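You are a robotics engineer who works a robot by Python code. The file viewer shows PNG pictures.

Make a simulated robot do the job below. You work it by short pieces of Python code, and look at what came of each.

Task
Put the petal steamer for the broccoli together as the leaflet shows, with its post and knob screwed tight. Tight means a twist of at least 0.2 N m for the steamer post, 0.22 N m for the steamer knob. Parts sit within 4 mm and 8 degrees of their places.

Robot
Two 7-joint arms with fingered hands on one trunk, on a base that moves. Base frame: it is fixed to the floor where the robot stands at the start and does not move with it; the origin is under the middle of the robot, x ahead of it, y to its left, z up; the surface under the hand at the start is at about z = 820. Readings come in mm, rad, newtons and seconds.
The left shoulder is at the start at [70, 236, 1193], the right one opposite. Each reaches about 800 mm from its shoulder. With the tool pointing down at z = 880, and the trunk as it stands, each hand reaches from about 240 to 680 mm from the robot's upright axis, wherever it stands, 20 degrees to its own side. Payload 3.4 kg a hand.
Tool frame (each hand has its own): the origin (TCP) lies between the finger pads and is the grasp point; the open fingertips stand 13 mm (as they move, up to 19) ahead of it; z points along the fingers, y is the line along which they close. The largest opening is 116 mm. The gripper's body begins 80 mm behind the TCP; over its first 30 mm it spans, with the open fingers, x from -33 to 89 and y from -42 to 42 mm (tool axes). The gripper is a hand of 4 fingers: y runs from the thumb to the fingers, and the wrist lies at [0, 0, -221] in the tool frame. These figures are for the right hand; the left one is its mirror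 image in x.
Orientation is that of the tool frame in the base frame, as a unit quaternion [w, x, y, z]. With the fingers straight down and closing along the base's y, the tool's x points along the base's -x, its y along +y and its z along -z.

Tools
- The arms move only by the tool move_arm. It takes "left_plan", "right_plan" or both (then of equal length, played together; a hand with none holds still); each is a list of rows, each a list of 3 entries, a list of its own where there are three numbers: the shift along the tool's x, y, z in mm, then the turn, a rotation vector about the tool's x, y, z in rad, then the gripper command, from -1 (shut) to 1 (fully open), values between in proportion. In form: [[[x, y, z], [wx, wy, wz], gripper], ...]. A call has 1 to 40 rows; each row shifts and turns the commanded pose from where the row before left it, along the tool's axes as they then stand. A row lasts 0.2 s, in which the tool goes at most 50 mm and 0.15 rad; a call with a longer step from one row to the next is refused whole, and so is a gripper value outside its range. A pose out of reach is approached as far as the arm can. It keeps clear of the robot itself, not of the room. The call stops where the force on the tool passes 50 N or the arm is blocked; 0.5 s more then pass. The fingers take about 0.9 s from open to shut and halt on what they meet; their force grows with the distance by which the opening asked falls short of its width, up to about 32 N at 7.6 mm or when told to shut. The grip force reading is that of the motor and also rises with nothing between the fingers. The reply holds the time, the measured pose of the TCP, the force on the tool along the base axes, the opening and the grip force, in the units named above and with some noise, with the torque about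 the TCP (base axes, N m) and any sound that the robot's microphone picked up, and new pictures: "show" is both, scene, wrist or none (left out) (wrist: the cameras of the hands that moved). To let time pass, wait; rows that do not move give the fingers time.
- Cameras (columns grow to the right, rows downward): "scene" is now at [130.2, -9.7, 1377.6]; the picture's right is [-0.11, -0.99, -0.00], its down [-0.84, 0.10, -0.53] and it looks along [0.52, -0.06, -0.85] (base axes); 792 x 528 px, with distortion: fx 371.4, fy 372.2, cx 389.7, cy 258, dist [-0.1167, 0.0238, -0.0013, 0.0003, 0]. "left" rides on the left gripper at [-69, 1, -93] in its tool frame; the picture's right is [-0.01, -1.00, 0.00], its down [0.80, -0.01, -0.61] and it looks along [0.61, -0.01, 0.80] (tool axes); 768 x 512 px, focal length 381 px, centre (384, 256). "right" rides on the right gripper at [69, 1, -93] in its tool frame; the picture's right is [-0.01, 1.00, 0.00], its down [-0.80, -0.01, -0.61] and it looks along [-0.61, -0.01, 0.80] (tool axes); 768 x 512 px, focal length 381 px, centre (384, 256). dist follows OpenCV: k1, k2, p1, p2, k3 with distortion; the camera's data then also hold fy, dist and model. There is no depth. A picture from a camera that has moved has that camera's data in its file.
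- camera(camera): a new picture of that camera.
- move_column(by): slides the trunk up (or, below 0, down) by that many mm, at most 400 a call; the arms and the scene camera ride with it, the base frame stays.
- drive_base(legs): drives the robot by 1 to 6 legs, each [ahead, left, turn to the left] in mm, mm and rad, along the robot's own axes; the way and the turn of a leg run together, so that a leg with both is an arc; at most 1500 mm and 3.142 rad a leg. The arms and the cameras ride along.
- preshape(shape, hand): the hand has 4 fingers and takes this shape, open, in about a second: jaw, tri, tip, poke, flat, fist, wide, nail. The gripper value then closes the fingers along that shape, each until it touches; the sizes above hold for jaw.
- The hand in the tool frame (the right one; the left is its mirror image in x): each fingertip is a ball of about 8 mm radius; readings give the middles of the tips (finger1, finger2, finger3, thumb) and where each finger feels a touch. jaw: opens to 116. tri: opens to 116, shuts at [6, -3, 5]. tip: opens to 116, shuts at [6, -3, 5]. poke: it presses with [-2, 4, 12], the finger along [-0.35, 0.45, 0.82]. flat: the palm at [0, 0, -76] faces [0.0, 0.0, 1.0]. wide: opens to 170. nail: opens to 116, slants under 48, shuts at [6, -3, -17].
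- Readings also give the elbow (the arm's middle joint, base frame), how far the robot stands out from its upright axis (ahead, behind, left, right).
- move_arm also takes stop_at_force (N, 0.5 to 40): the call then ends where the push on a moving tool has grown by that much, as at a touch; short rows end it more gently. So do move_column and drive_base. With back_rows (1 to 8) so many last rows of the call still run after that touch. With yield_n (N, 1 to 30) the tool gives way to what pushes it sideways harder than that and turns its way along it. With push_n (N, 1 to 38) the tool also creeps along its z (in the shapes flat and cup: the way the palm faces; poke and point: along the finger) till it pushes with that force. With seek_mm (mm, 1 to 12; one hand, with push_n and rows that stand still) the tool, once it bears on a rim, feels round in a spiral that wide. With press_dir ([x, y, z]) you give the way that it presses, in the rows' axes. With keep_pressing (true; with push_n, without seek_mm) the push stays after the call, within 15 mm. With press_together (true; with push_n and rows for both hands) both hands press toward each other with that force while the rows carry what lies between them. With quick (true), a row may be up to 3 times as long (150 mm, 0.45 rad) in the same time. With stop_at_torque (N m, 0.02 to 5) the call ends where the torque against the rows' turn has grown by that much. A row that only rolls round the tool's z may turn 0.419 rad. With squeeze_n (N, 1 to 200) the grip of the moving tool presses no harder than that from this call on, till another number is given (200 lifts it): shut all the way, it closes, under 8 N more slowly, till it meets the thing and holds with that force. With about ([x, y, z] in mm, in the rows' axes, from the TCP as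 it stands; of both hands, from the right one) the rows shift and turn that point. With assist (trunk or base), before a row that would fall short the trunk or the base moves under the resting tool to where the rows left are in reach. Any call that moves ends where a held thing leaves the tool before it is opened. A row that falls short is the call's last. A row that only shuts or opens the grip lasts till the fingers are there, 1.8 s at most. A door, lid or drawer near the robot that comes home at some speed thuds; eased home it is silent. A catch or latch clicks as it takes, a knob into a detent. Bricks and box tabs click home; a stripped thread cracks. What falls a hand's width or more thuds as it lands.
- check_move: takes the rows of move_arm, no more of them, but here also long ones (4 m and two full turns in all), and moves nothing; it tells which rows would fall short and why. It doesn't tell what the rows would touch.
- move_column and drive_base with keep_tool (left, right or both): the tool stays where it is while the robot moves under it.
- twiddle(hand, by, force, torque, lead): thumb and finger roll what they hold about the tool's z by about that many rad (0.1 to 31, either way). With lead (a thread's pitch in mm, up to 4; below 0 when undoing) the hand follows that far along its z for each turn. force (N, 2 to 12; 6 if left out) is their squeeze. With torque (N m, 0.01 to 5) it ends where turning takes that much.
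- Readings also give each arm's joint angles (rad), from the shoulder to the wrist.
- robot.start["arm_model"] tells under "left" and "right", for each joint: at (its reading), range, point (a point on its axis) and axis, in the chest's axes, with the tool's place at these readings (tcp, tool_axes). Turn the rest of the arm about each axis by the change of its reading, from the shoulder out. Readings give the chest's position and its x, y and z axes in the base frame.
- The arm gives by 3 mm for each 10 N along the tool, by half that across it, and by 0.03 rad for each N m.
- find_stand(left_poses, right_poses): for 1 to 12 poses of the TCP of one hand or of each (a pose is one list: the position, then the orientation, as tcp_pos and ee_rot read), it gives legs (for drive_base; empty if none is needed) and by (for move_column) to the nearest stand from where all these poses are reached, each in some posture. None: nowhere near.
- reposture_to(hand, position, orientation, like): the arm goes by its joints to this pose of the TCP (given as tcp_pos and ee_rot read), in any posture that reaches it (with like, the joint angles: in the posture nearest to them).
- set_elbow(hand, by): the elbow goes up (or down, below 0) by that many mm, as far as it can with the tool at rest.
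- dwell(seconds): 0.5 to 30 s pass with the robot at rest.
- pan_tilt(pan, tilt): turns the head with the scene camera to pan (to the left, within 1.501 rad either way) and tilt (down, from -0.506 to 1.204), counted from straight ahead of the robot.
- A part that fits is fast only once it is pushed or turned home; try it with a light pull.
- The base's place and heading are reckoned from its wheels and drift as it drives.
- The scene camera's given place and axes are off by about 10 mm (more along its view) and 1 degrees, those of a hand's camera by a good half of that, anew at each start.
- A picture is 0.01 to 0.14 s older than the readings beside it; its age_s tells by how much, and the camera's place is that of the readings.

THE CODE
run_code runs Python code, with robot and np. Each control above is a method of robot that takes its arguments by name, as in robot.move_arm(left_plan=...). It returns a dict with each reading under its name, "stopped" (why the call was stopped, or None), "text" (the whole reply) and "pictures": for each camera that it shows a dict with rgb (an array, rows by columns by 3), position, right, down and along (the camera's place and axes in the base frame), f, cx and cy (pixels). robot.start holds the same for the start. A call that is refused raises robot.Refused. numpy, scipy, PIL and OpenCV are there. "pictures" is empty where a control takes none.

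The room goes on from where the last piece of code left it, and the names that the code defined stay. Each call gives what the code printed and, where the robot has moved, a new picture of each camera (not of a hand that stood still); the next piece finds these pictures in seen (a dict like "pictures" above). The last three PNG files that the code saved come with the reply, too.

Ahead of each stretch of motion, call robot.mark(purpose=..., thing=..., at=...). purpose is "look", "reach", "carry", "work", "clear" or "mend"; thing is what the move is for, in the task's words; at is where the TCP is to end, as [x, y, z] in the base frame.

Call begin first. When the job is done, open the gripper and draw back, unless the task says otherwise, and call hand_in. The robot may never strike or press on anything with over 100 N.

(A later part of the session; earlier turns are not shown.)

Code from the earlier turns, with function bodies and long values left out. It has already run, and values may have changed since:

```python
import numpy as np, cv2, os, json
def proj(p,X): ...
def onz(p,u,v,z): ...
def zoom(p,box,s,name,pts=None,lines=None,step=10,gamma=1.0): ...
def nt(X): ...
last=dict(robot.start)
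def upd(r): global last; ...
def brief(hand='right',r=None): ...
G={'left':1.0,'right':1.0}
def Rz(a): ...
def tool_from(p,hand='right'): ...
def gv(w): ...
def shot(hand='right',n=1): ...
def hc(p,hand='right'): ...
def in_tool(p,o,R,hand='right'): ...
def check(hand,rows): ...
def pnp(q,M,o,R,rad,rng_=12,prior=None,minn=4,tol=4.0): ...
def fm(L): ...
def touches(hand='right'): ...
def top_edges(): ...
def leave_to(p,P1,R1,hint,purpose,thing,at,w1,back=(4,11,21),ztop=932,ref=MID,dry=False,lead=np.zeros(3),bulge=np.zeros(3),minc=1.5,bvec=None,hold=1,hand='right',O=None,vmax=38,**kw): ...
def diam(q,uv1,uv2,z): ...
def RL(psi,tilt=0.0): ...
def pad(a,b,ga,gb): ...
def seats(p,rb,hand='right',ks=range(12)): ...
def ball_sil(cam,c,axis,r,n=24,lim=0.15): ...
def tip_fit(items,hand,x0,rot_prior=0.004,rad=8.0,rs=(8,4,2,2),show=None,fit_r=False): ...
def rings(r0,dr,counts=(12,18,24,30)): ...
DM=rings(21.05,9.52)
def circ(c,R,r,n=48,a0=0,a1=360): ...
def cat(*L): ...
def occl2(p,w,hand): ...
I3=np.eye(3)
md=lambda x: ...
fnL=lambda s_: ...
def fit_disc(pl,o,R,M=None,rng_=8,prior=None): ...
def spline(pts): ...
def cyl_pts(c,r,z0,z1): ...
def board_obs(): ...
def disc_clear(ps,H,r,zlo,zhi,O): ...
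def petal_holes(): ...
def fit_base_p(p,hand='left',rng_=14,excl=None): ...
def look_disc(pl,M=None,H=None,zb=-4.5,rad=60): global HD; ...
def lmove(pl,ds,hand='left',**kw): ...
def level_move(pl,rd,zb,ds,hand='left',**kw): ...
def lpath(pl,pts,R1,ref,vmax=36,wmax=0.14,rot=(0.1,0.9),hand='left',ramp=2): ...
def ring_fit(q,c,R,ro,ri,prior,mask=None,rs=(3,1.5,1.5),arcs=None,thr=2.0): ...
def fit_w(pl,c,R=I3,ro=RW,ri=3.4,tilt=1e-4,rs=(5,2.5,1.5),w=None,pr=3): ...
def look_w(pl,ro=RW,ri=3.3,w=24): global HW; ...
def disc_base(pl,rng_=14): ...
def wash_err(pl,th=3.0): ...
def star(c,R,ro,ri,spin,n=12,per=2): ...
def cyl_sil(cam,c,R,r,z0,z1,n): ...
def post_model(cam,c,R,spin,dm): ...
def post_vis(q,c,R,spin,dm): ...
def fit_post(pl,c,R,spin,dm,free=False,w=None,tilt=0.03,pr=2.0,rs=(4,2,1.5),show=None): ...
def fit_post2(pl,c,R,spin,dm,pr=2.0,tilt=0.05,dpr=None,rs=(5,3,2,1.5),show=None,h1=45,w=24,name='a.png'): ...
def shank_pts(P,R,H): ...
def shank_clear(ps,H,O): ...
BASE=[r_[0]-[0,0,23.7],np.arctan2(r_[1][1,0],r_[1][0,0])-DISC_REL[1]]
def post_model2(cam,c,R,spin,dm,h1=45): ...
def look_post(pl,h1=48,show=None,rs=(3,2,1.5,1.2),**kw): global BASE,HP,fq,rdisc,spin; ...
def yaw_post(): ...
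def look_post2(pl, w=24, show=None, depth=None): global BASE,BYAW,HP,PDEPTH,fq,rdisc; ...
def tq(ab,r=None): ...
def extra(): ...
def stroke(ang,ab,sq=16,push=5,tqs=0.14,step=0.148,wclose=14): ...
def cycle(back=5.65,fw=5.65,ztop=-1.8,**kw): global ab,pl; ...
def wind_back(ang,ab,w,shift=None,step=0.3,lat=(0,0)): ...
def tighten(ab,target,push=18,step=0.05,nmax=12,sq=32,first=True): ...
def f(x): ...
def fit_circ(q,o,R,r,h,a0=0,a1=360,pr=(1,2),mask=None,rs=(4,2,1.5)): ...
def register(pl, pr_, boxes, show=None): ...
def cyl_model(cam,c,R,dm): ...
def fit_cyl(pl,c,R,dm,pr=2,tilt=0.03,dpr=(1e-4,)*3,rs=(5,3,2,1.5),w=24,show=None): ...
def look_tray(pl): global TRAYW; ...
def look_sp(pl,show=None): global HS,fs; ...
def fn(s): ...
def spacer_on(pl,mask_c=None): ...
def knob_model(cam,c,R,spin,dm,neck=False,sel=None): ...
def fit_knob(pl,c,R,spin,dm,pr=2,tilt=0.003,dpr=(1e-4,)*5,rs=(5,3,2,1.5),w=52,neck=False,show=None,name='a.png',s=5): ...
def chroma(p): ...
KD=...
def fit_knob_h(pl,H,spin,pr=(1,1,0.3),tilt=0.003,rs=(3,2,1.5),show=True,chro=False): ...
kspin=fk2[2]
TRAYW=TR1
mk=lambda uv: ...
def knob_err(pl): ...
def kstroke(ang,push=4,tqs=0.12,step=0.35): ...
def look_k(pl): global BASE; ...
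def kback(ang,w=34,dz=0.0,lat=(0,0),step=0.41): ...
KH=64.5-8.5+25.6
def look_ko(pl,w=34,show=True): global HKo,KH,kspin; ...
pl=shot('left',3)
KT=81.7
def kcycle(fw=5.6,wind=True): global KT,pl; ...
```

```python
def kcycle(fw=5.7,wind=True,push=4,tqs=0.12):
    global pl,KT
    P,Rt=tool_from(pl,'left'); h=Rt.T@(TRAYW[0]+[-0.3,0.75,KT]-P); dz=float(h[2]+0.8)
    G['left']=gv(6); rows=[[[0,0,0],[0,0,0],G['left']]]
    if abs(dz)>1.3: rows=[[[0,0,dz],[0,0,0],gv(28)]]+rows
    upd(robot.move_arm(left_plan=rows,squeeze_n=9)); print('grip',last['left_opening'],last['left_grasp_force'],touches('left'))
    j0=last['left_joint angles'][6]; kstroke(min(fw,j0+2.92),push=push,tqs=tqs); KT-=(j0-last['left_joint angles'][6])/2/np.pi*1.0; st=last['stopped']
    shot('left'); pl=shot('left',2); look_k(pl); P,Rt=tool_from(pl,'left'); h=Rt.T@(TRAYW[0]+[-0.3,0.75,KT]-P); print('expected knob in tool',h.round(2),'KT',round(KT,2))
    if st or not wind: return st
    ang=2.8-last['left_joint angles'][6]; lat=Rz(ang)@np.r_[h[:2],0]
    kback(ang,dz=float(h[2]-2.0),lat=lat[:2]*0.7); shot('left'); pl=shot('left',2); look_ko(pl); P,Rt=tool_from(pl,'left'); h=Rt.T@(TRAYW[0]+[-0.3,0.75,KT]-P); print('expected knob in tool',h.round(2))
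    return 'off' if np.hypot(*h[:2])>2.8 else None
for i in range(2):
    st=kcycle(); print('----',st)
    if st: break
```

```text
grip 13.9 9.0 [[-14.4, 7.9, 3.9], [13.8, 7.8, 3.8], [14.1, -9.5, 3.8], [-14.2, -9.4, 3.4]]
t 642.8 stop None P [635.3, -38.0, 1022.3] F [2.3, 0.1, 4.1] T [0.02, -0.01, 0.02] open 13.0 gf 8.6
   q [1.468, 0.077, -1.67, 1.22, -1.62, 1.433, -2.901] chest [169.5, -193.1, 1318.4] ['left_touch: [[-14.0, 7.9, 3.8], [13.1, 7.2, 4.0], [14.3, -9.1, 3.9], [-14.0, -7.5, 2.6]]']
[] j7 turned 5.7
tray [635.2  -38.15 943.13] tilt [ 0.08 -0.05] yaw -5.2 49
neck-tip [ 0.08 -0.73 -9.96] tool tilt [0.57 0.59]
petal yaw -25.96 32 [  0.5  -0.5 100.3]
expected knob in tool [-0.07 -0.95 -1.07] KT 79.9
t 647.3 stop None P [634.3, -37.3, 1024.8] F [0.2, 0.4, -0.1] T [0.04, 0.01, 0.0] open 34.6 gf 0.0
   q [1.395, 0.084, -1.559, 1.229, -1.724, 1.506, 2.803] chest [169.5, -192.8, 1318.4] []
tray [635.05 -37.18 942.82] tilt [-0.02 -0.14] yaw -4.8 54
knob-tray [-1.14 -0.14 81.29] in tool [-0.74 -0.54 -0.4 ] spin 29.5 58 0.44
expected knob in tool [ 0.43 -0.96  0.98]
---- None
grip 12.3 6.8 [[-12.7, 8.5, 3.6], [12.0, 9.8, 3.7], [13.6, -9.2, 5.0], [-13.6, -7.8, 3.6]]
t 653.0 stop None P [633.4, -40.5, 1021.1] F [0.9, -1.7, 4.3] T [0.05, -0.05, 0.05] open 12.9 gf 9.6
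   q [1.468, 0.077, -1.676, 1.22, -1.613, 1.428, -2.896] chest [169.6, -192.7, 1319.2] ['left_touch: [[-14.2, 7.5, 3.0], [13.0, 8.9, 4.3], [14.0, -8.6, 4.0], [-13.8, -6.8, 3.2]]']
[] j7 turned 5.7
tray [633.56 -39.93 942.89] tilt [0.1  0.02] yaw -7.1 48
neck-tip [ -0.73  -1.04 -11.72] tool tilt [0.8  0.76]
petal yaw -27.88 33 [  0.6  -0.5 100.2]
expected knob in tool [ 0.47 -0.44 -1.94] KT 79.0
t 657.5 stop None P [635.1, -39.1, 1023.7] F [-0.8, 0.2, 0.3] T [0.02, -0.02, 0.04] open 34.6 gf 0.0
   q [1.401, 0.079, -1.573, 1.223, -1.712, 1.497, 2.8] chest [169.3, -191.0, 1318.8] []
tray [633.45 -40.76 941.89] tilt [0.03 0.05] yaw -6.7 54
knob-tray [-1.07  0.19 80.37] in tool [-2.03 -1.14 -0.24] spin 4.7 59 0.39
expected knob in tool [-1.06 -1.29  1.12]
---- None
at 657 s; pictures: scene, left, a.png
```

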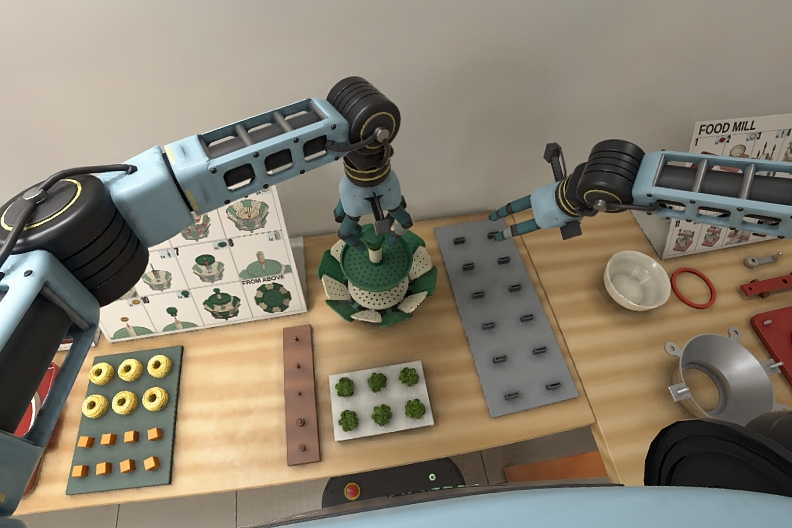

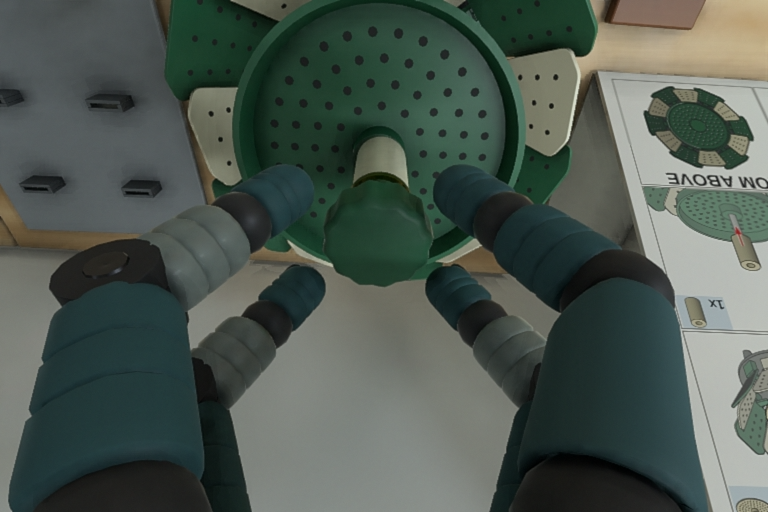

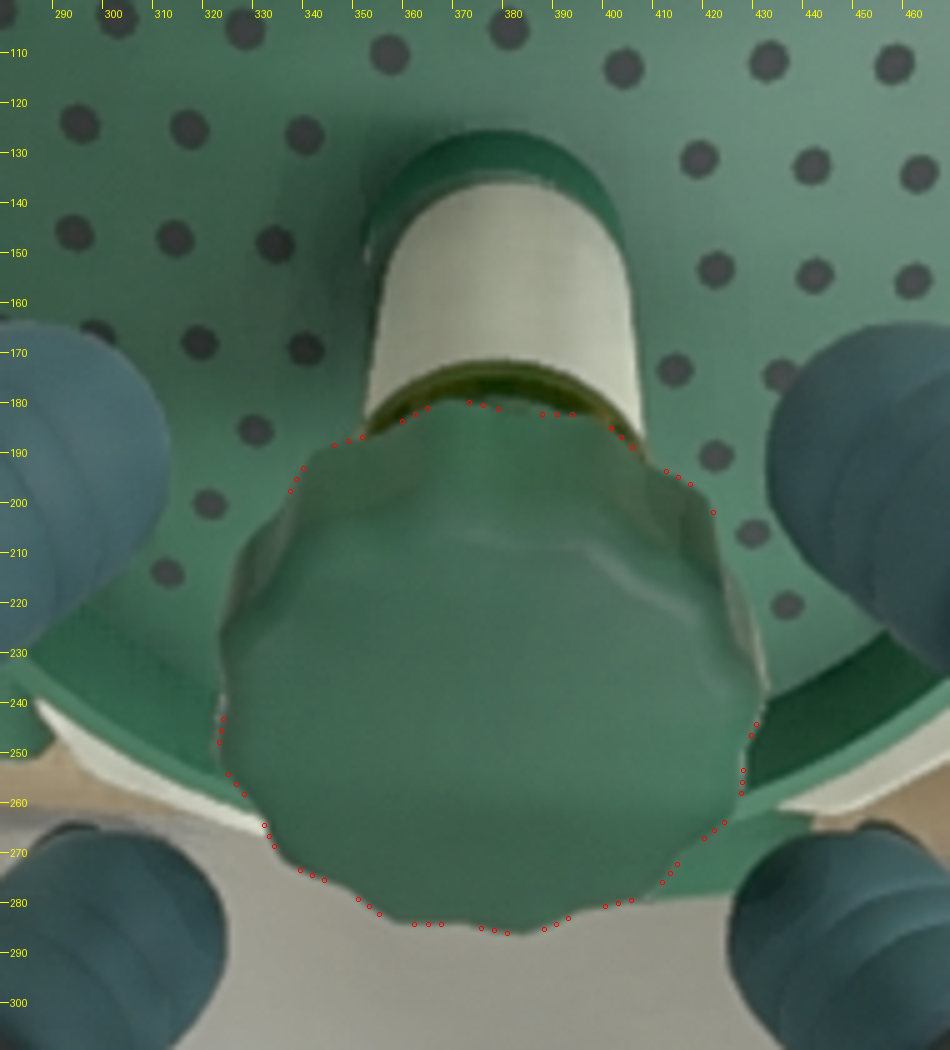

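```python
st=kcycle(push=5,tqs=0.13); print('----',st)
```

```text
grip 12.6 6.5 [[-14.4, 8.1, 4.1], [13.5, 7.3, 3.8], [13.9, -9.2, 4.3], [-14.4, -9.9, 3.7]]
t 663.6 stop stopped in row 18 (left hand): the torque grew by the amount asked; the commanded pose is now the measured one P [635.0, -39.9, 1020.1] F [-1.1, -0.1, 0.5] T [-0.01, 0.02, 0.07] open 12.3 gf 9.0
   q [1.47, 0.072, -1.679, 1.211, -1.611, 1.426, -2.892] chest [169.0, -191.1, 1318.7] ['left_touch: [[-13.8, 9.1, 4.4], [13.7, 5.9, 2.9], [14.0, -8.2, 4.2], [-14.9, -8.8, 3.9]]']
['stopped in row 18 (left hand): the torque grew by the amount asked; the commanded pose is now the measured one'] j7 turned 5.69
tray [633.46 -39.1  943.49] tilt [ 0.01 -0.  ] yaw -17.1 20
neck-tip [  1.28   0.02 -12.4 ] tool tilt [0.82 0.74]
petal yaw -28.14 5 [  1.6   2.6 102.6]
expected knob in tool [-1.43 -1.69 -1.68] KT 78.09
---- stopped in row 18 (left hand): the torque grew by the amount asked; the commanded pose is now the measured one
at 664 s; pictures: scene, left
```

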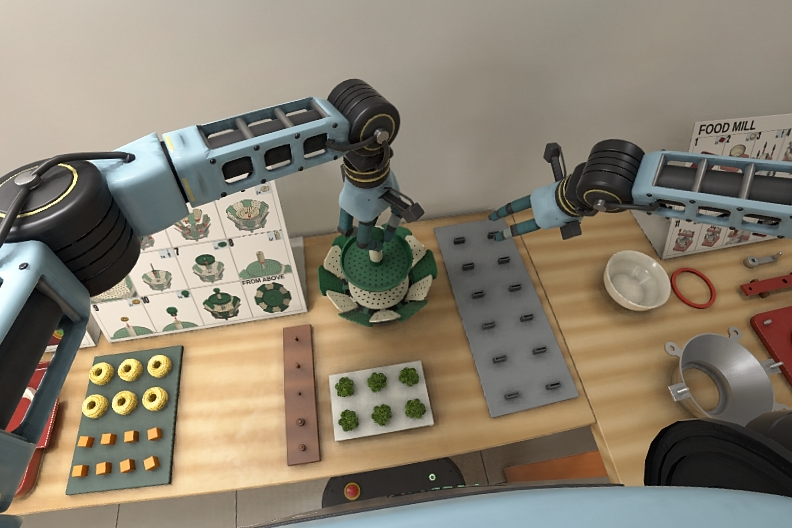

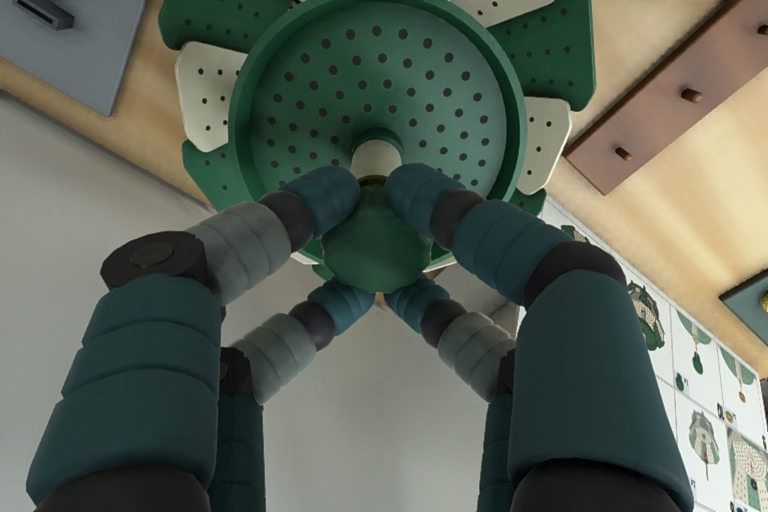

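```python
def look_tray(pl,dys=(0,-3,3,-6,6,-9,-12,-15,-18,-21,-24)):
    global TRAYW
    q=hc(pl,'left'); best=None
    for dy in dys:
        r_=pnp(q,DM,TRAYW[0],Rz(np.radians(dy))@TRAYW[1],1.6,rng_=14,tol=3.0,prior=np.array([5,5,5,.03,.03,.1]))
        if r_ is not None and (best is None or r_[2]>best[2]): best=r_
    TRAYW=best[:2]; print('tray',best[0].round(2),'tilt',np.degrees(best[1][:2,2]).round(2),'yaw',round(np.degrees(np.arctan2(best[1][1,0],best[1][0,0])),1),best[2]); return best
def petal_yaw(pl,dys=range(-30,7,3)):
    global BASE
    b1=BASE[1]; best=None
    for dy in dys:
        BASE=[np.r_[TRAYW[0][:2]+[-0.5,0.4],TRAYW[0][2]-100.2],b1+np.radians(dy)]; rb=fit_base_p(pl,rng_=5,excl=(TRAYW[0],68))
        if rb is not None and (best is None or rb[2]>best[2]): best=rb
    BASE=[best[0],np.arctan2(best[1][1,0],best[1][0,0])]; print('petal yaw',round(np.degrees(BASE[1]),2),best[2],(TRAYW[0]-best[0]).round(1)); return best
look_tray(pl,range(-15,16,3)); petal_yaw(pl)
P,Rt=tool_from(pl,'left'); h=Rt.T@(TRAYW[0]+[-0.3,0.75,KT]-P); print(h)
ang=1.9; lat=Rz(ang)@np.r_[h[:2]-[-0.4,0],0]
kback(ang,dz=float(h[2]-0.6),lat=lat[:2]*0.8); shot('left'); pl=shot('left',3); look_ko(pl); petal_yaw(pl,(-3,0,3)); P,Rt=tool_from(pl,'left'); h=Rt.T@(TRAYW[0]+[-0.3,0.75,KT]-P); print('expected knob in tool',h.round(2))
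```

```text
tray [633.46 -39.1  943.49] tilt [ 0.01 -0.  ] yaw -17.1 20
petal yaw -51.27 8 [-0.6 -1.1 97.9]
[-1.43 -1.69 -1.68]
t 666.4 stop None P [634.3, -39.4, 1022.9] F [-0.2, 0.0, -0.5] T [0.03, 0.0, -0.01] open 33.7 gf 0.0
   q [1.459, 0.079, -1.656, 1.225, -1.63, 1.44, -0.983] chest [169.3, -191.1, 1318.8] []
tray [635.31 -40.4  942.47] tilt [-0.06  0.01] yaw -17.2 21
knob-tray [ 3.    0.17 83.89] in tool [-3.    0.19 -4.75] spin 15.7 46 0.79
petal yaw -51.14 7 [ -2.1   0.4 100.3]
expected knob in tool [0.32 0.28 1.07]
at 666 s; pictures: scene, left, a.png
```

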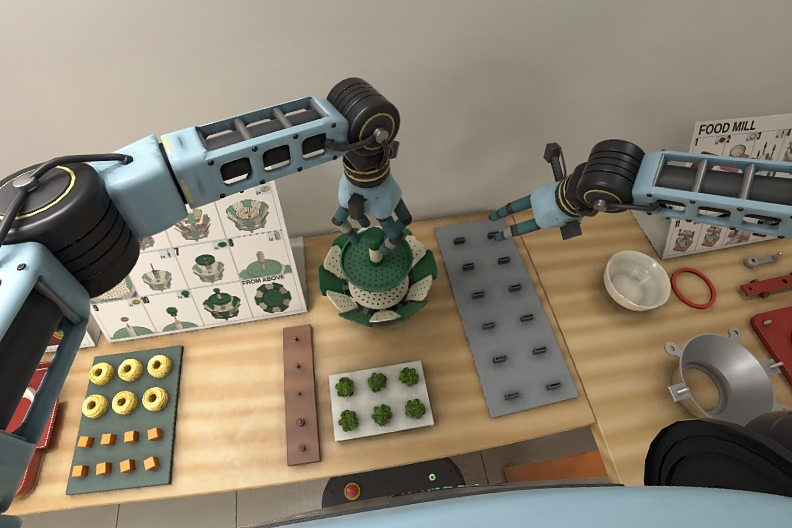

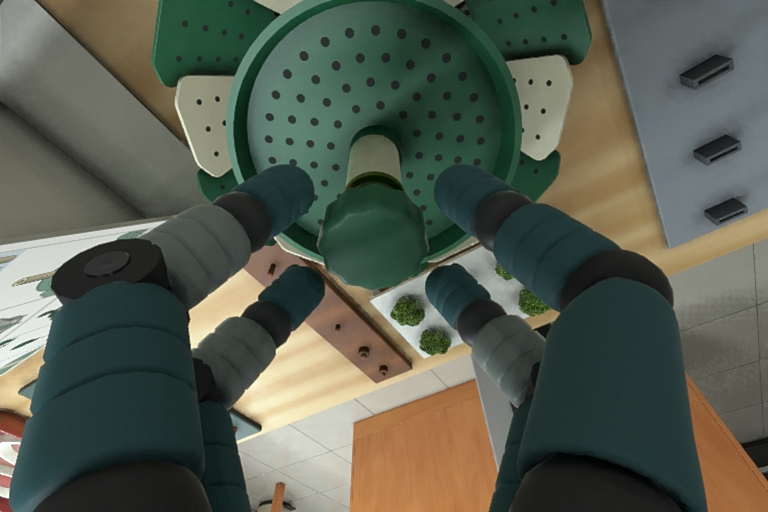

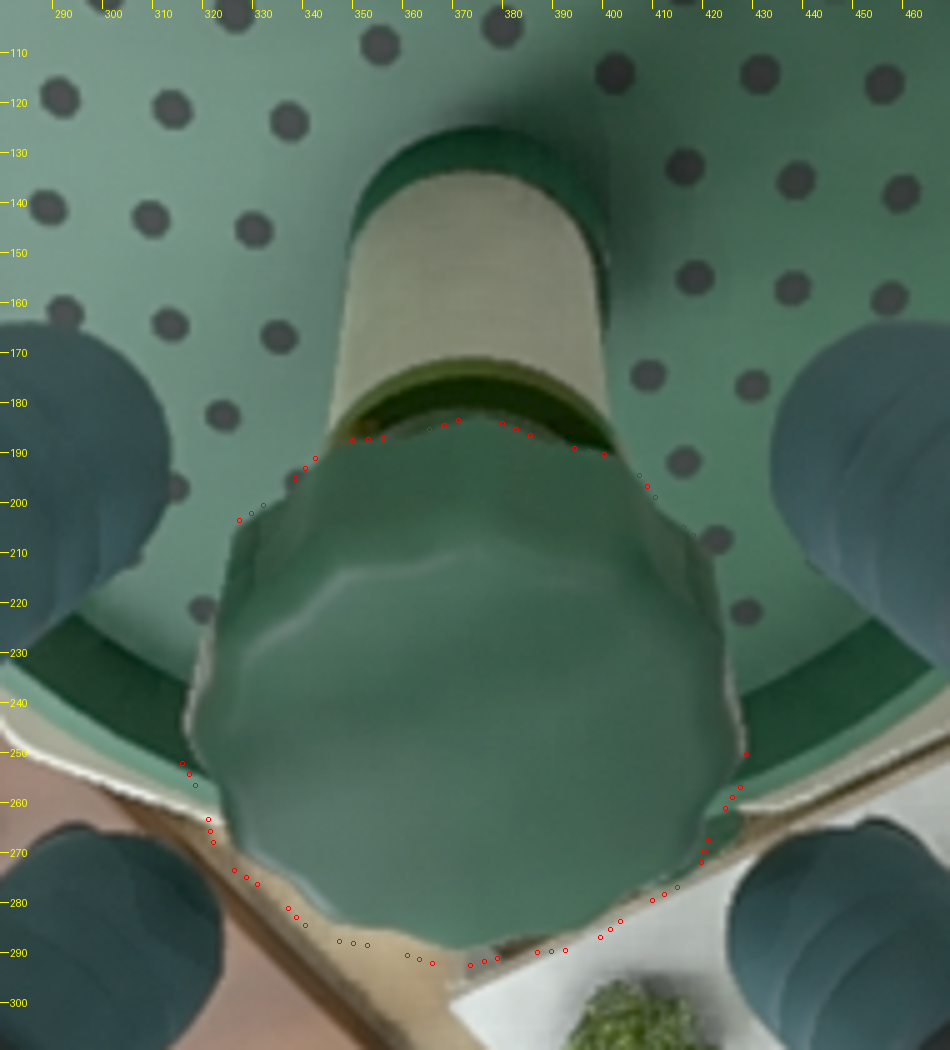

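```python
look_tray(pl,range(-60,0,2)); petal_yaw(pl,range(-30,30,2))
KH=79.5; r_=look_ko(pl); P,Rt=tool_from(pl,'left'); h=Rt.T@(TRAYW[0]+[-0.3,0.75,KT]-P); print('expected knob in tool',h.round(2))
```

```text
tray [635.31 -40.4  942.48] tilt [-0.03  0.06] yaw -47.2 52
petal yaw -67.56 28 [ -0.3  -0.3 100.4]
tray [635.31 -40.4  942.48] tilt [-0.03  0.06] yaw -47.2 52
knob-tray [ 1.24  0.41 80.42] in tool [-1.25  0.17 -1.28] spin 16.3 54 0.5
expected knob in tool [0.31 0.27 1.06]
at 666 s; pictures: a.png
```

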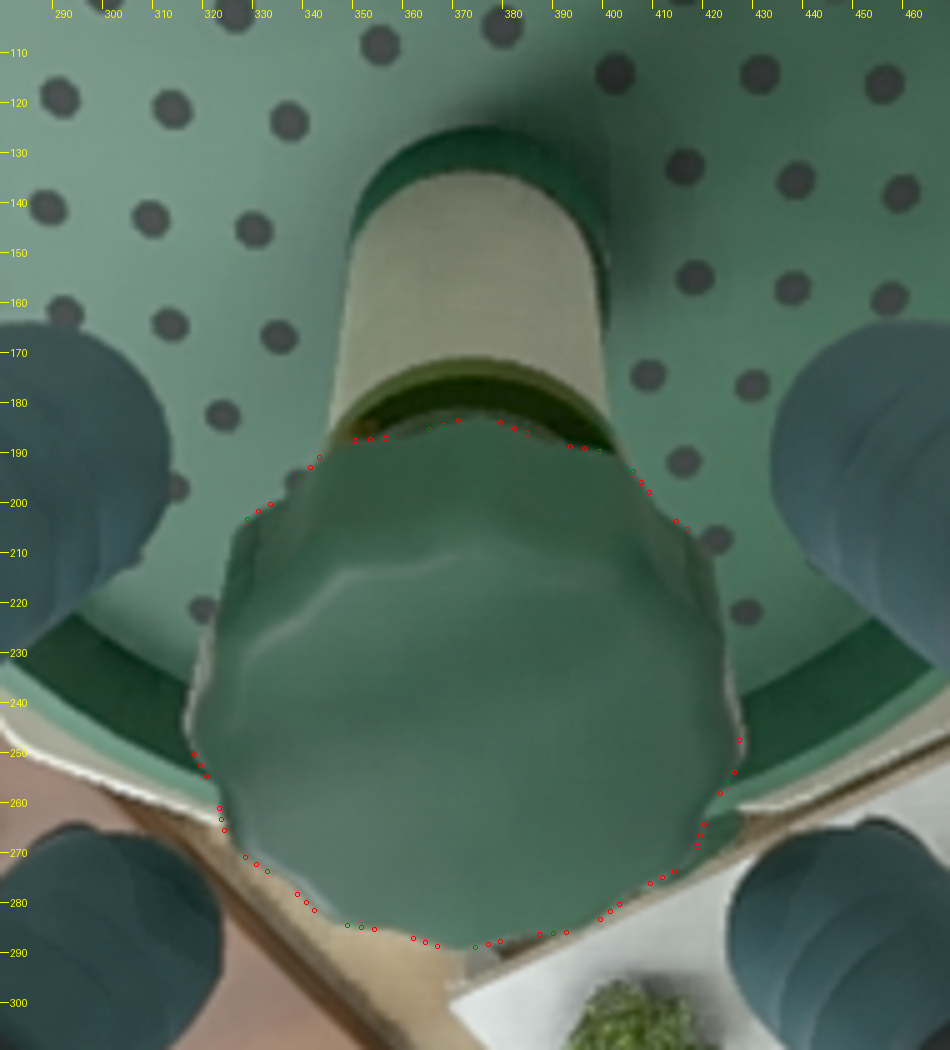

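```python
robot.mark(purpose='work',thing='steamer knob',at=last['left_tcp_pos'])
G['left']=-1.0; upd(robot.move_arm(left_plan=[[[0,0,0],[0,0,0],G['left']]],squeeze_n=32)); brief('left'); print(last['left_fingertips'])
pl=shot('left',2); look_tray(pl,(0,)); P,Rt=tool_from(pl,'left'); print('tray in tool',Rt.T@(TRAYW[0]-P))
```

```text
t 668.2 stop None P [635.1, -38.9, 1020.6] F [0.4, 0.7, 0.3] T [0.01, 0.02, 0.04] open 8.4 gf 22.4
   q [1.457, 0.077, -1.656, 1.222, -1.63, 1.44, -0.986] chest [169.8, -190.8, 1318.7] ['left_touch: [[-15.1, 4.5, 2.2], [13.9, 6.8, 3.5], [14.4, -10.0, 3.6], [-15.7, -1.8, 3.2]]']
[[-19.3, 7.3, 3.9], [18.2, 10.0, 2.9], [18.6, -12.1, 3.2], [-20.1, -3.9, 0.9]]
tray [634.35 -42.9  942.45] tilt [-0.06  0.08] yaw -48.4 52
tray in tool [ 0.01 -0.67 77.56]
at 668 s; pictures: scene, left
```

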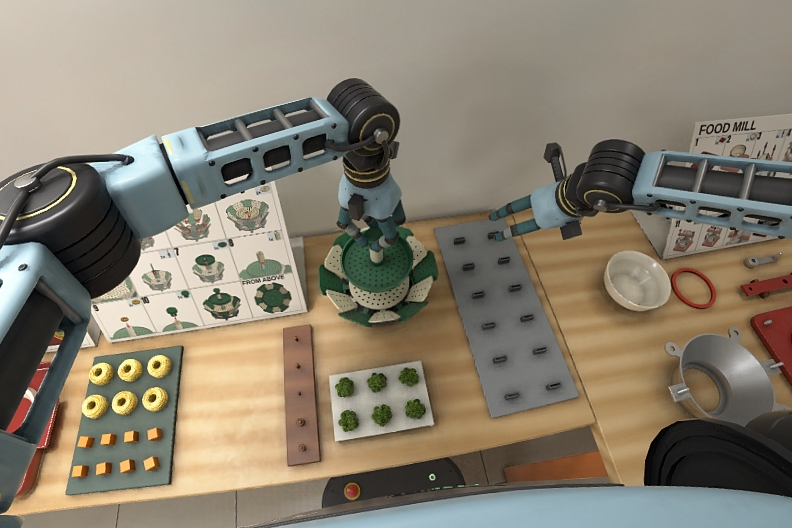

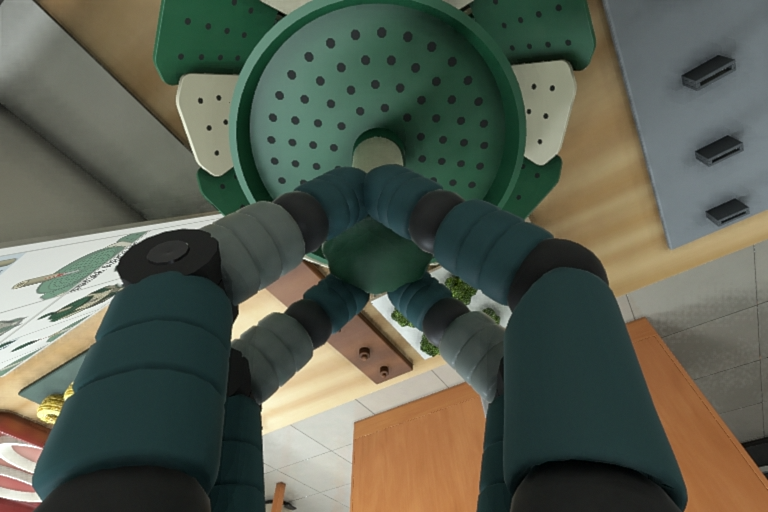

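```python
upd(robot.move_arm(left_plan=[[[0,0,0],[0,0,0],G['left']]]*4,push_n=20,keep_pressing=True)); brief('left'); print(extra(),last['left_fingertips'])
pl=shot('left',2); look_tray(pl,(0,)); P,Rt=tool_from(pl,'left'); hh=Rt.T@(TRAYW[0]-P); print('tray in tool',hh)
if hh[2]>73.5 and last['left_contact_force'][2]>14:
    ab=[float(hh[0]),float(hh[1]),4.0]; y0=np.degrees(np.arctan2(TRAYW[1][1,0],TRAYW[1][0,0]))
    log=tighten(ab,0.31,push=20,step=0.06,nmax=5,first=False)
    shot('left'); pl=shot('left',2); look_tray(pl,(0,-3,-6,-9,-12,-15,-18)); petal_yaw(pl,range(-20,4,3)); P,Rt=tool_from(pl,'left'); print('tray in tool',Rt.T@(TRAYW[0]-P))
```

```text
t 669.3 stop None P [634.2, -38.9, 1019.8] F [1.0, 2.6, 21.6] T [-0.05, -0.01, -0.03] open 8.6 gf 32.2
   q [1.45, 0.073, -1.658, 1.211, -1.635, 1.431, -0.993] chest [168.5, -191.4, 1317.7] ['left_touch: [[-16.2, 3.3, 3.0], [15.1, 5.9, 3.5], [15.5, -9.1, 3.6], [-16.9, -2.3, 3.0]]']
["left joints allow a turn about the tool's z of: [1.92, -4.014]"] [[-19.3, 7.3, 3.9], [18.5, 7.3, 2.3], [19.3, -11.0, 2.9], [-20.1, -3.9, 0.9]]
tray [634.56 -41.9  942.79] tilt [-0.13  0.07] yaw -48.4 52
tray in tool [ 0.25 -0.68 76.25]
0 t 670.2 torque 0.181 Tz 0.18 F [0.8, 4.0, 21.0] j7 -1.049 open 8.5 31.5 [[-15.9, 3.8, 3.2], [15.1, 5.9, 1.2], [14.6, -8.6, 4.2], [-17.0, -0.3, 2.4]] None []
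1 t 671.0 torque 0.122 Tz 0.12 F [0.2, 4.1, 20.1] j7 -1.107 open 8.5 32.3 [[-15.8, 3.6, 3.4], [15.4, 5.9, 1.7], [15.2, -8.7, 3.2], [-17.5, -0.8, 3.1]] None []
2 t 672.0 torque 0.151 Tz 0.15 F [0.9, 2.9, 19.6] j7 -1.166 open 8.5 31.9 [[-15.8, 3.8, 2.4], [14.5, 6.2, 2.2], [15.2, -8.9, 4.3], [-17.9, -1.0, 3.2]] None []
3 t 672.8 torque 0.191 Tz 0.19 F [1.0, 3.2, 19.9] j7 -1.22 open 8.5 32.6 [[-16.2, 4.1, 3.2], [15.3, 4.7, 2.1], [15.3, -8.2, 4.1], [-17.4, -1.4, 3.1]] None []
4 t 673.6 torque 0.202 Tz 0.2 F [1.0, 4.1, 19.6] j7 -1.283 open 8.4 31.6 [[-16.0, 4.0, 2.8], [15.2, 4.9, 2.1], [14.1, -9.6, 4.4], [-17.0, -1.3, 2.8]] None []
tray [633.06 -41.09 943.19] tilt [ 0.01 -0.  ] yaw -49.7 52
petal yaw -69.09 29 [ -0.4  -0.4 100.3]
tray in tool [ 0.37 -1.17 76.03]
at 674 s; pictures: scene, left
```

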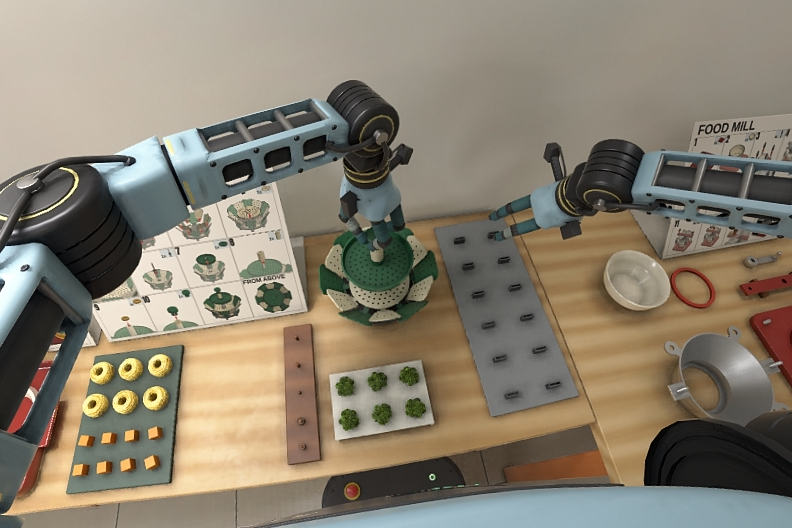

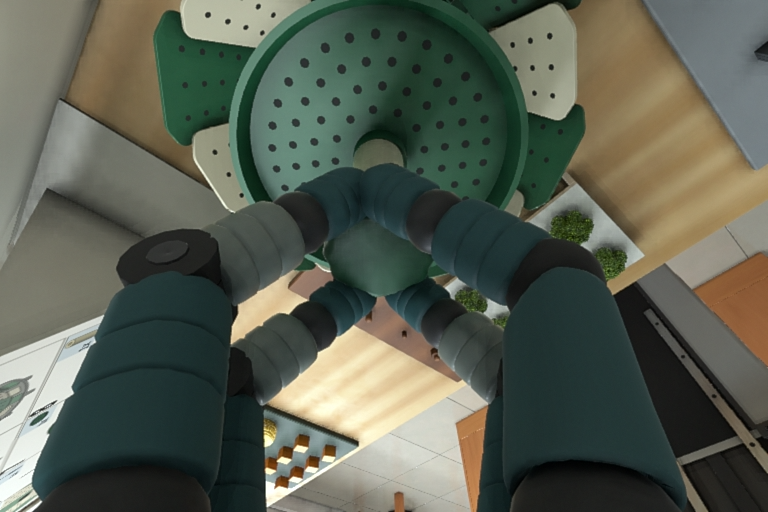

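```python
log=tighten(ab,0.32,push=21,step=0.07,nmax=7,first=False)
shot('left'); pl=shot('left',2); look_tray(pl,(0,-3,-6,-9,-12,-15,-18,-21,-24)); petal_yaw(pl,range(-26,4,3)); P,Rt=tool_from(pl,'left'); print('tray in tool',Rt.T@(TRAYW[0]-P))
```

```text
0 t 674.5 torque 0.182 Tz 0.18 F [0.2, 3.6, 20.4] j7 -1.356 open 8.4 32.0 [[-15.4, 3.8, 2.5], [14.8, 4.4, 2.0], [15.7, -8.6, 3.6], [-17.5, -1.5, 3.6]] None []
1 t 675.4 torque 0.131 Tz 0.13 F [0.9, 3.1, 22.8] j7 -1.428 open 8.4 31.8 [[-16.0, 3.4, 3.2], [15.2, 5.3, 1.7], [14.3, -9.3, 4.5], [-17.0, -0.5, 1.6]] None []
2 t 676.2 torque 0.233 Tz 0.23 F [0.7, 4.6, 22.0] j7 -1.491 open 8.4 32.3 [[-15.5, 3.9, 2.6], [15.4, 6.0, 2.1], [15.0, -9.4, 3.8], None] None []
3 t 677.1 torque 0.272 Tz 0.27 F [0.8, 3.7, 22.8] j7 -1.567 open 8.4 31.5 [[-16.1, 3.8, 3.0], [15.4, 5.4, 1.7], [15.4, -9.4, 4.0], None] None []
4 t 678.0 torque 0.223 Tz 0.22 F [0.3, 3.8, 21.7] j7 -1.639 open 8.5 31.7 [[-15.9, 4.0, 3.7], [15.0, 6.1, 2.4], [14.8, -8.9, 4.4], None] None []
5 t 679.0 torque 0.063 Tz 0.06 F [1.7, 5.5, 20.3] j7 -1.707 open 7.9 32.0 [[-16.0, 3.9, 3.6], [14.0, 3.3, 2.5], [15.1, -9.2, 2.6], [-17.4, -2.0, 2.1]] None []
plateau
tray [634.37 -41.31 942.75] tilt [0.02 0.04] yaw -50.1 52
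petal yaw -68.91 28 [ -0.3  -0.3 100.3]
tray in tool [-0.02 -2.68 75.62]
at 679 s; pictures: scene, left
```

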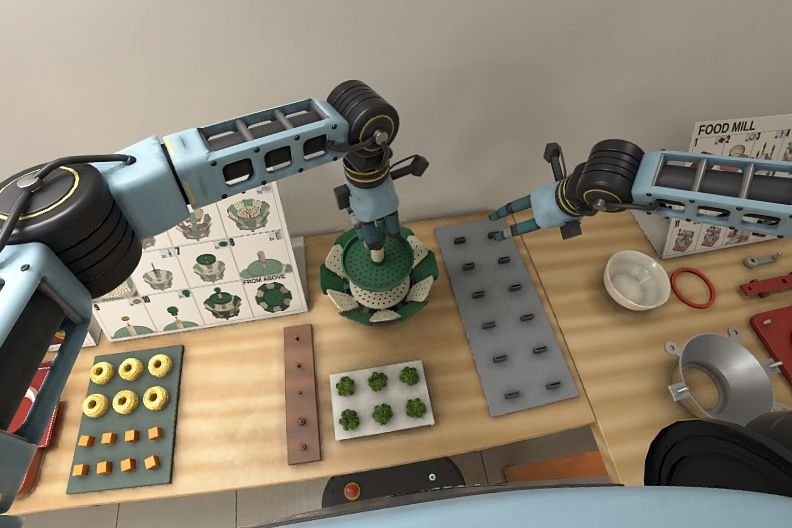

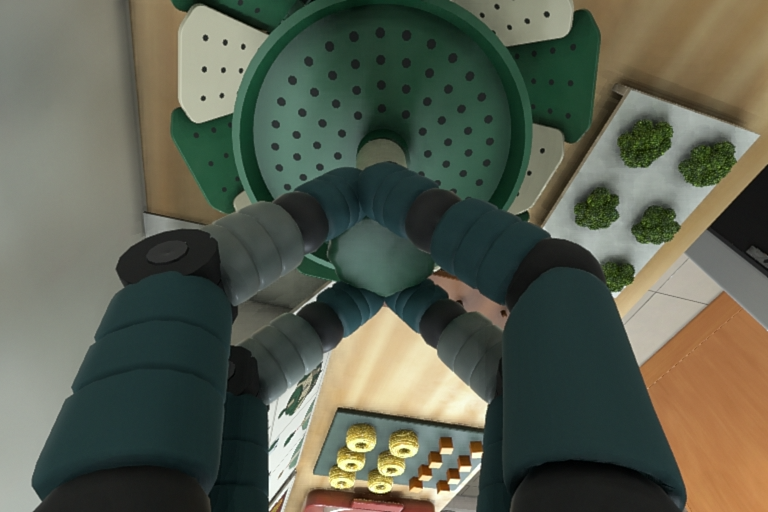

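```python
robot.mark(purpose='work',thing='steamer knob',at=last['left_tcp_pos'])
upd(robot.move_arm(left_plan=[[[0,0,0],[0,0,0],G['left']]]*4,push_n=1)); brief('left'); print(extra())
pl=shot('left',2); look_tray(pl,(0,-3,3)); P,Rt=tool_from(pl,'left'); h=Rt.T@(TRAYW[0]+[0.0,0.3,78.6]-P); print(h)
G['left']=gv(48); dd=h-[-18.7,0.1,0.6]
rows=[[[0,0,0],[0,0,0],G['left']]]+[[(dd*a).tolist(),[0,0,0],G['left']] for a in (.25,.45,.3)]
upd(robot.move_arm(left_plan=rows)); brief('left'); shot('left'); pl=shot('left',4); KH=79.3; r_=look_ko(pl,w=48); P,Rt=tool_from(pl,'left')
zoom(pl,(280,60,470,270),5,'a.png',gamma=0.7,pts=proj(hc(pl,'left'),knob_model(hc(pl,'left')['position'],*r_[:4],False,knob_model(hc(pl,'left')['position'],*r_[:4]))[0]))
print('tray in tool',Rt.T@(TRAYW[0]-P),'ridge vs tool y',(np.degrees(kspin-np.arctan2(Rt[1,1],Rt[0,1])))%30)
```

```text
t 680.5 stop None P [635.9, -41.3, 1020.5] F [1.9, 0.5, 2.6] T [-0.07, -0.12, 0.0] open 7.8 gf 30.5
   q [1.461, 0.073, -1.669, 1.216, -1.623, 1.429, -1.707] chest [171.1, -191.4, 1319.0] ['left_touch: [[-15.9, 3.7, 3.6], [13.6, 4.0, 2.1], [14.0, -9.0, 3.6], [-17.4, -2.5, 2.0]]']
["left joints allow a turn about the tool's z of: [1.222, -4.712]"]
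tray [631.98 -44.39 944.28] tilt [ 0.16 -0.05] yaw -50.6 52
[-0.73 -3.97 -2.47]
t 682.5 stop None P [621.4, -30.2, 1023.7] F [1.5, -1.1, 1.1] T [-0.04, -0.04, 0.0] open 21.0 gf 2.7
   q [1.471, 0.145, -1.672, 1.321, -1.627, 1.433, -1.676] chest [170.9, -191.7, 1319.1] ['left_touch: [[-13.2, 6.3, 2.0], -, [12.4, -11.2, 2.6], [-14.0, -12.3, 3.5]]']
tray [634.42 -46.88 942.55] tilt [-0.71  0.66] yaw -71.6 12
knob-tray [-0.75  1.3  78.08] in tool [-20.76  -0.88   0.88] spin 1.4 19 0.78
tray in tool [-22.04   0.05  78.96] ridge vs tool y 22.905952951600504
at 683 s; pictures: scene, left, a.png
```

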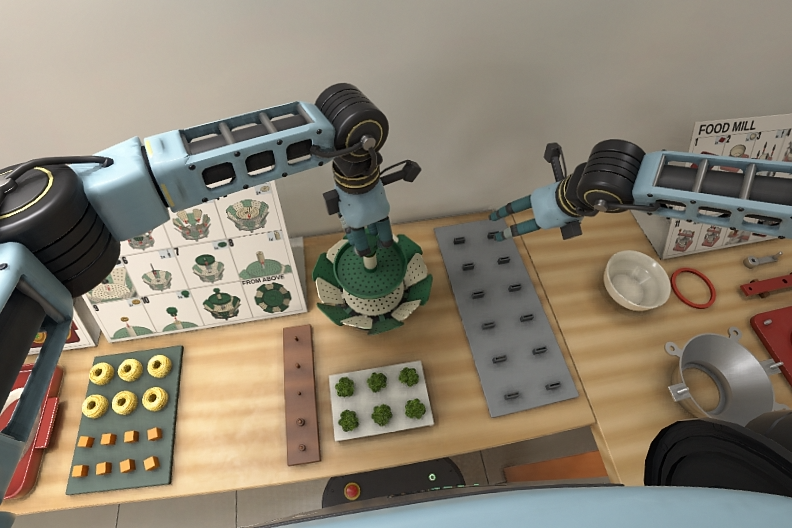

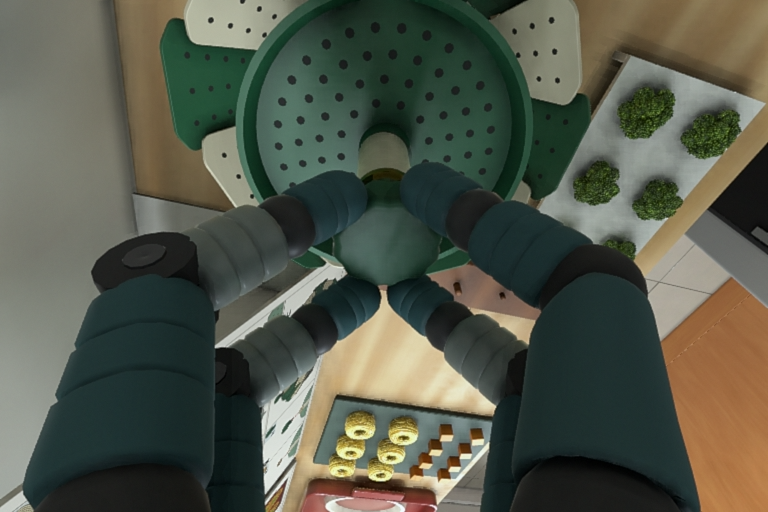

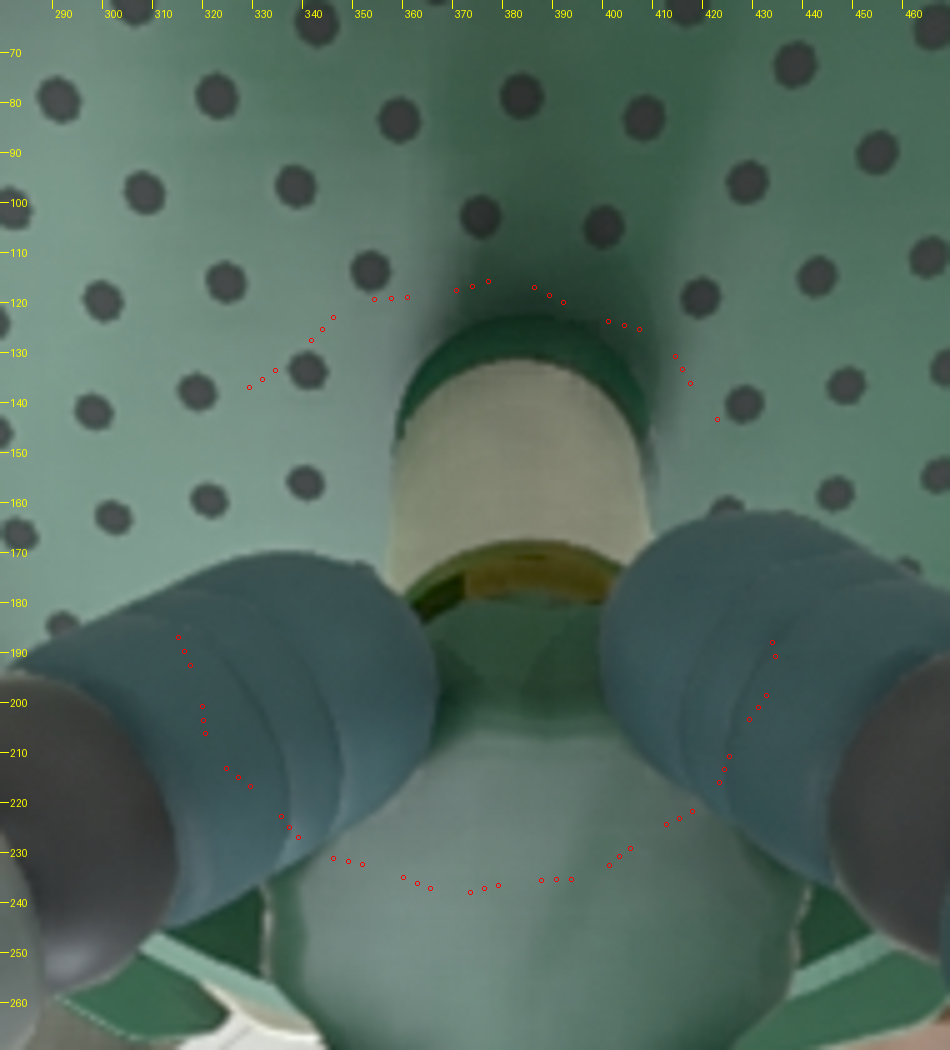

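```python
print(last['text'][:900])
G['left']=gv(70); robot.mark(purpose='mend',thing='steamer knob',at=last['left_tcp_pos'])
upd(robot.move_arm(left_plan=[[[0,0,0],[0,0,0],G['left']]]*2)); brief('left'); print(last['left_fingertips'],extra()); pl=shot('left',3)
```

```text
t: 682.5
left_tcp_pos: [621.4, -30.2, 1023.7]
left_ee_rot: [-0.003, 0.434, 0.901, -0.006]
left_contact_force: [1.5, -1.1, 1.1]
left_ft_torque: [-0.04, -0.04, 0.0]
left_opening: 21.0
left_grasp_force: 2.7
left_shape: tip
left_fingertips: [[-19.1, 10.7, 2.3], [18.2, 9.4, 1.8], [18.4, -12.9, 2.1], [-19.2, -16.3, 2.4]]
left_touch: [[-13.2, 6.3, 2.0], -, [12.4, -11.2, 2.6], [-14.0, -12.3, 3.5]]
left_joint angles: [1.471, 0.145, -1.672, 1.321, -1.627, 1.433, -1.676]
left_elbow: [392.2, 169.4, 1290.0]
right_tcp_pos: [745.4, -297.6, 992.7]
right_ee_rot: [-0.045, 0.954, 0.209, 0.212]
right_contact_force: [0.6, 0.5, -0.5]
right_ft_torque: [0.0, 0.03, 0.0]
right_opening: 115.7
right_grasp_force: 0.1
right_shape: tip
right_fingertips: [[19.3, 65.0, 4.6], [-19.6, 65.0, 5.3], [-18.4, -65.0, 4.5], [18.1, -66.5, 4.8]]
right_joint angles: [1.724, 1.267, -2.147, 2.002, -2.094, 0.859, -0.654]
right_elbow: 
t 684.1 stop None P [621.0, -29.7, 1023.3] F [0.1, -1.0, 0.5] T [-0.01, 0.02, 0.03] open 70.1 gf 0.0
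   q [1.47, 0.145, -1.672, 1.319, -1.625, 1.435, -1.676] chest [170.8, -191.3, 1319.0] []
[[-19.3, 42.4, 4.5], [18.4, 43.0, 4.8], [19.5, -42.7, 4.7], [-19.1, -42.5, 5.3]] ["left joints allow a turn about the tool's z of: [1.222, -4.712]"]
at 684 s; pictures: scene, left
```

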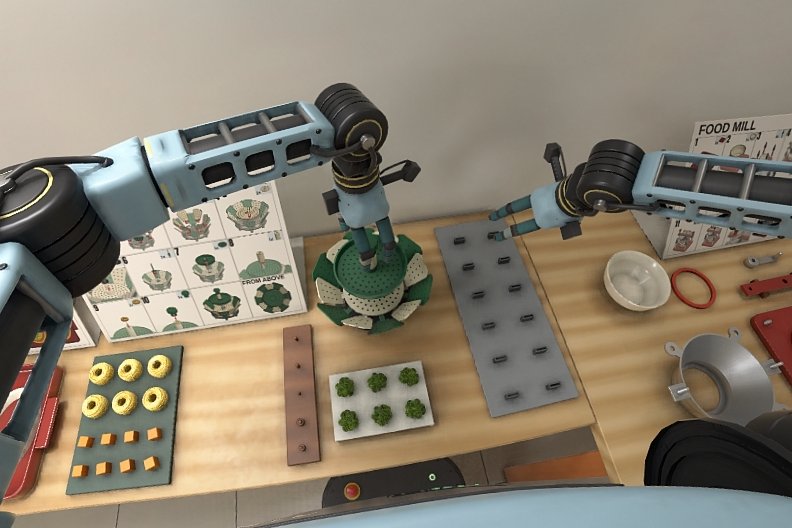

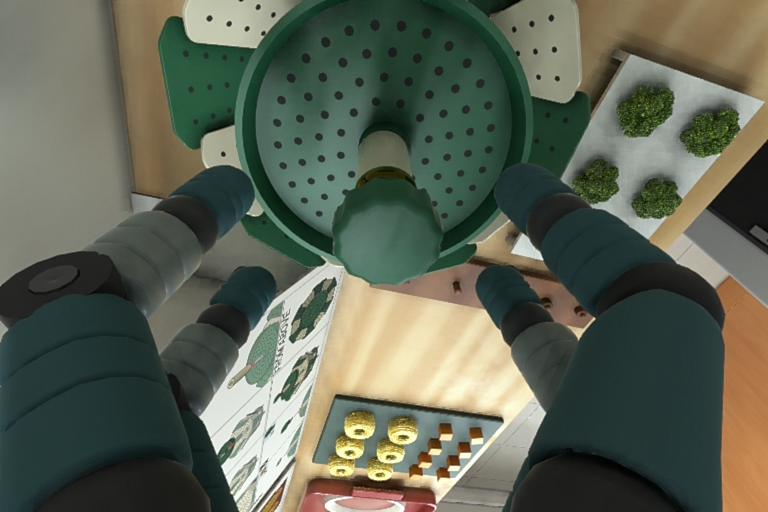

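```python
P,Rt=tool_from(pl,'left'); q=hc(pl,'left'); cK=onz(q,387,240,1021.3); print(cK)
TRAYW=(np.r_[cK[:2],942.7],Rz(np.radians(-50))); look_tray(pl,range(-30,30,2)); petal_yaw(pl,range(-30,30,2))
KH=79.3; r_=look_ko(pl,w=70)
print('tray in tool',Rt.T@(TRAYW[0]-P),'ridge vs tool y',(np.degrees(kspin-np.arctan2(Rt[1,1],Rt[0,1])))%30, nt(TRAYW[0]))
```

```text
[ 620.26  -34.8  1021.3 ]
tray [618.53 -33.71 942.77] tilt [ 0.08 -0.  ] yaw -71.5 64
petal yaw -90.6 22 [ -0.5  -0.3 100.4]
tray [618.53 -33.71 942.77] tilt [ 0.08 -0.  ] yaw -71.5 64
knob-tray [ 1.09 -0.38 80.38] in tool [-3.42 -4.23 -1.57] spin 20.6 57 0.41
tray in tool [-2.4  -3.41 78.81] ridge vs tool y 11.976642196966111 [ 556.58 -271.91  942.77]
at 684 s; pictures: a.png
```

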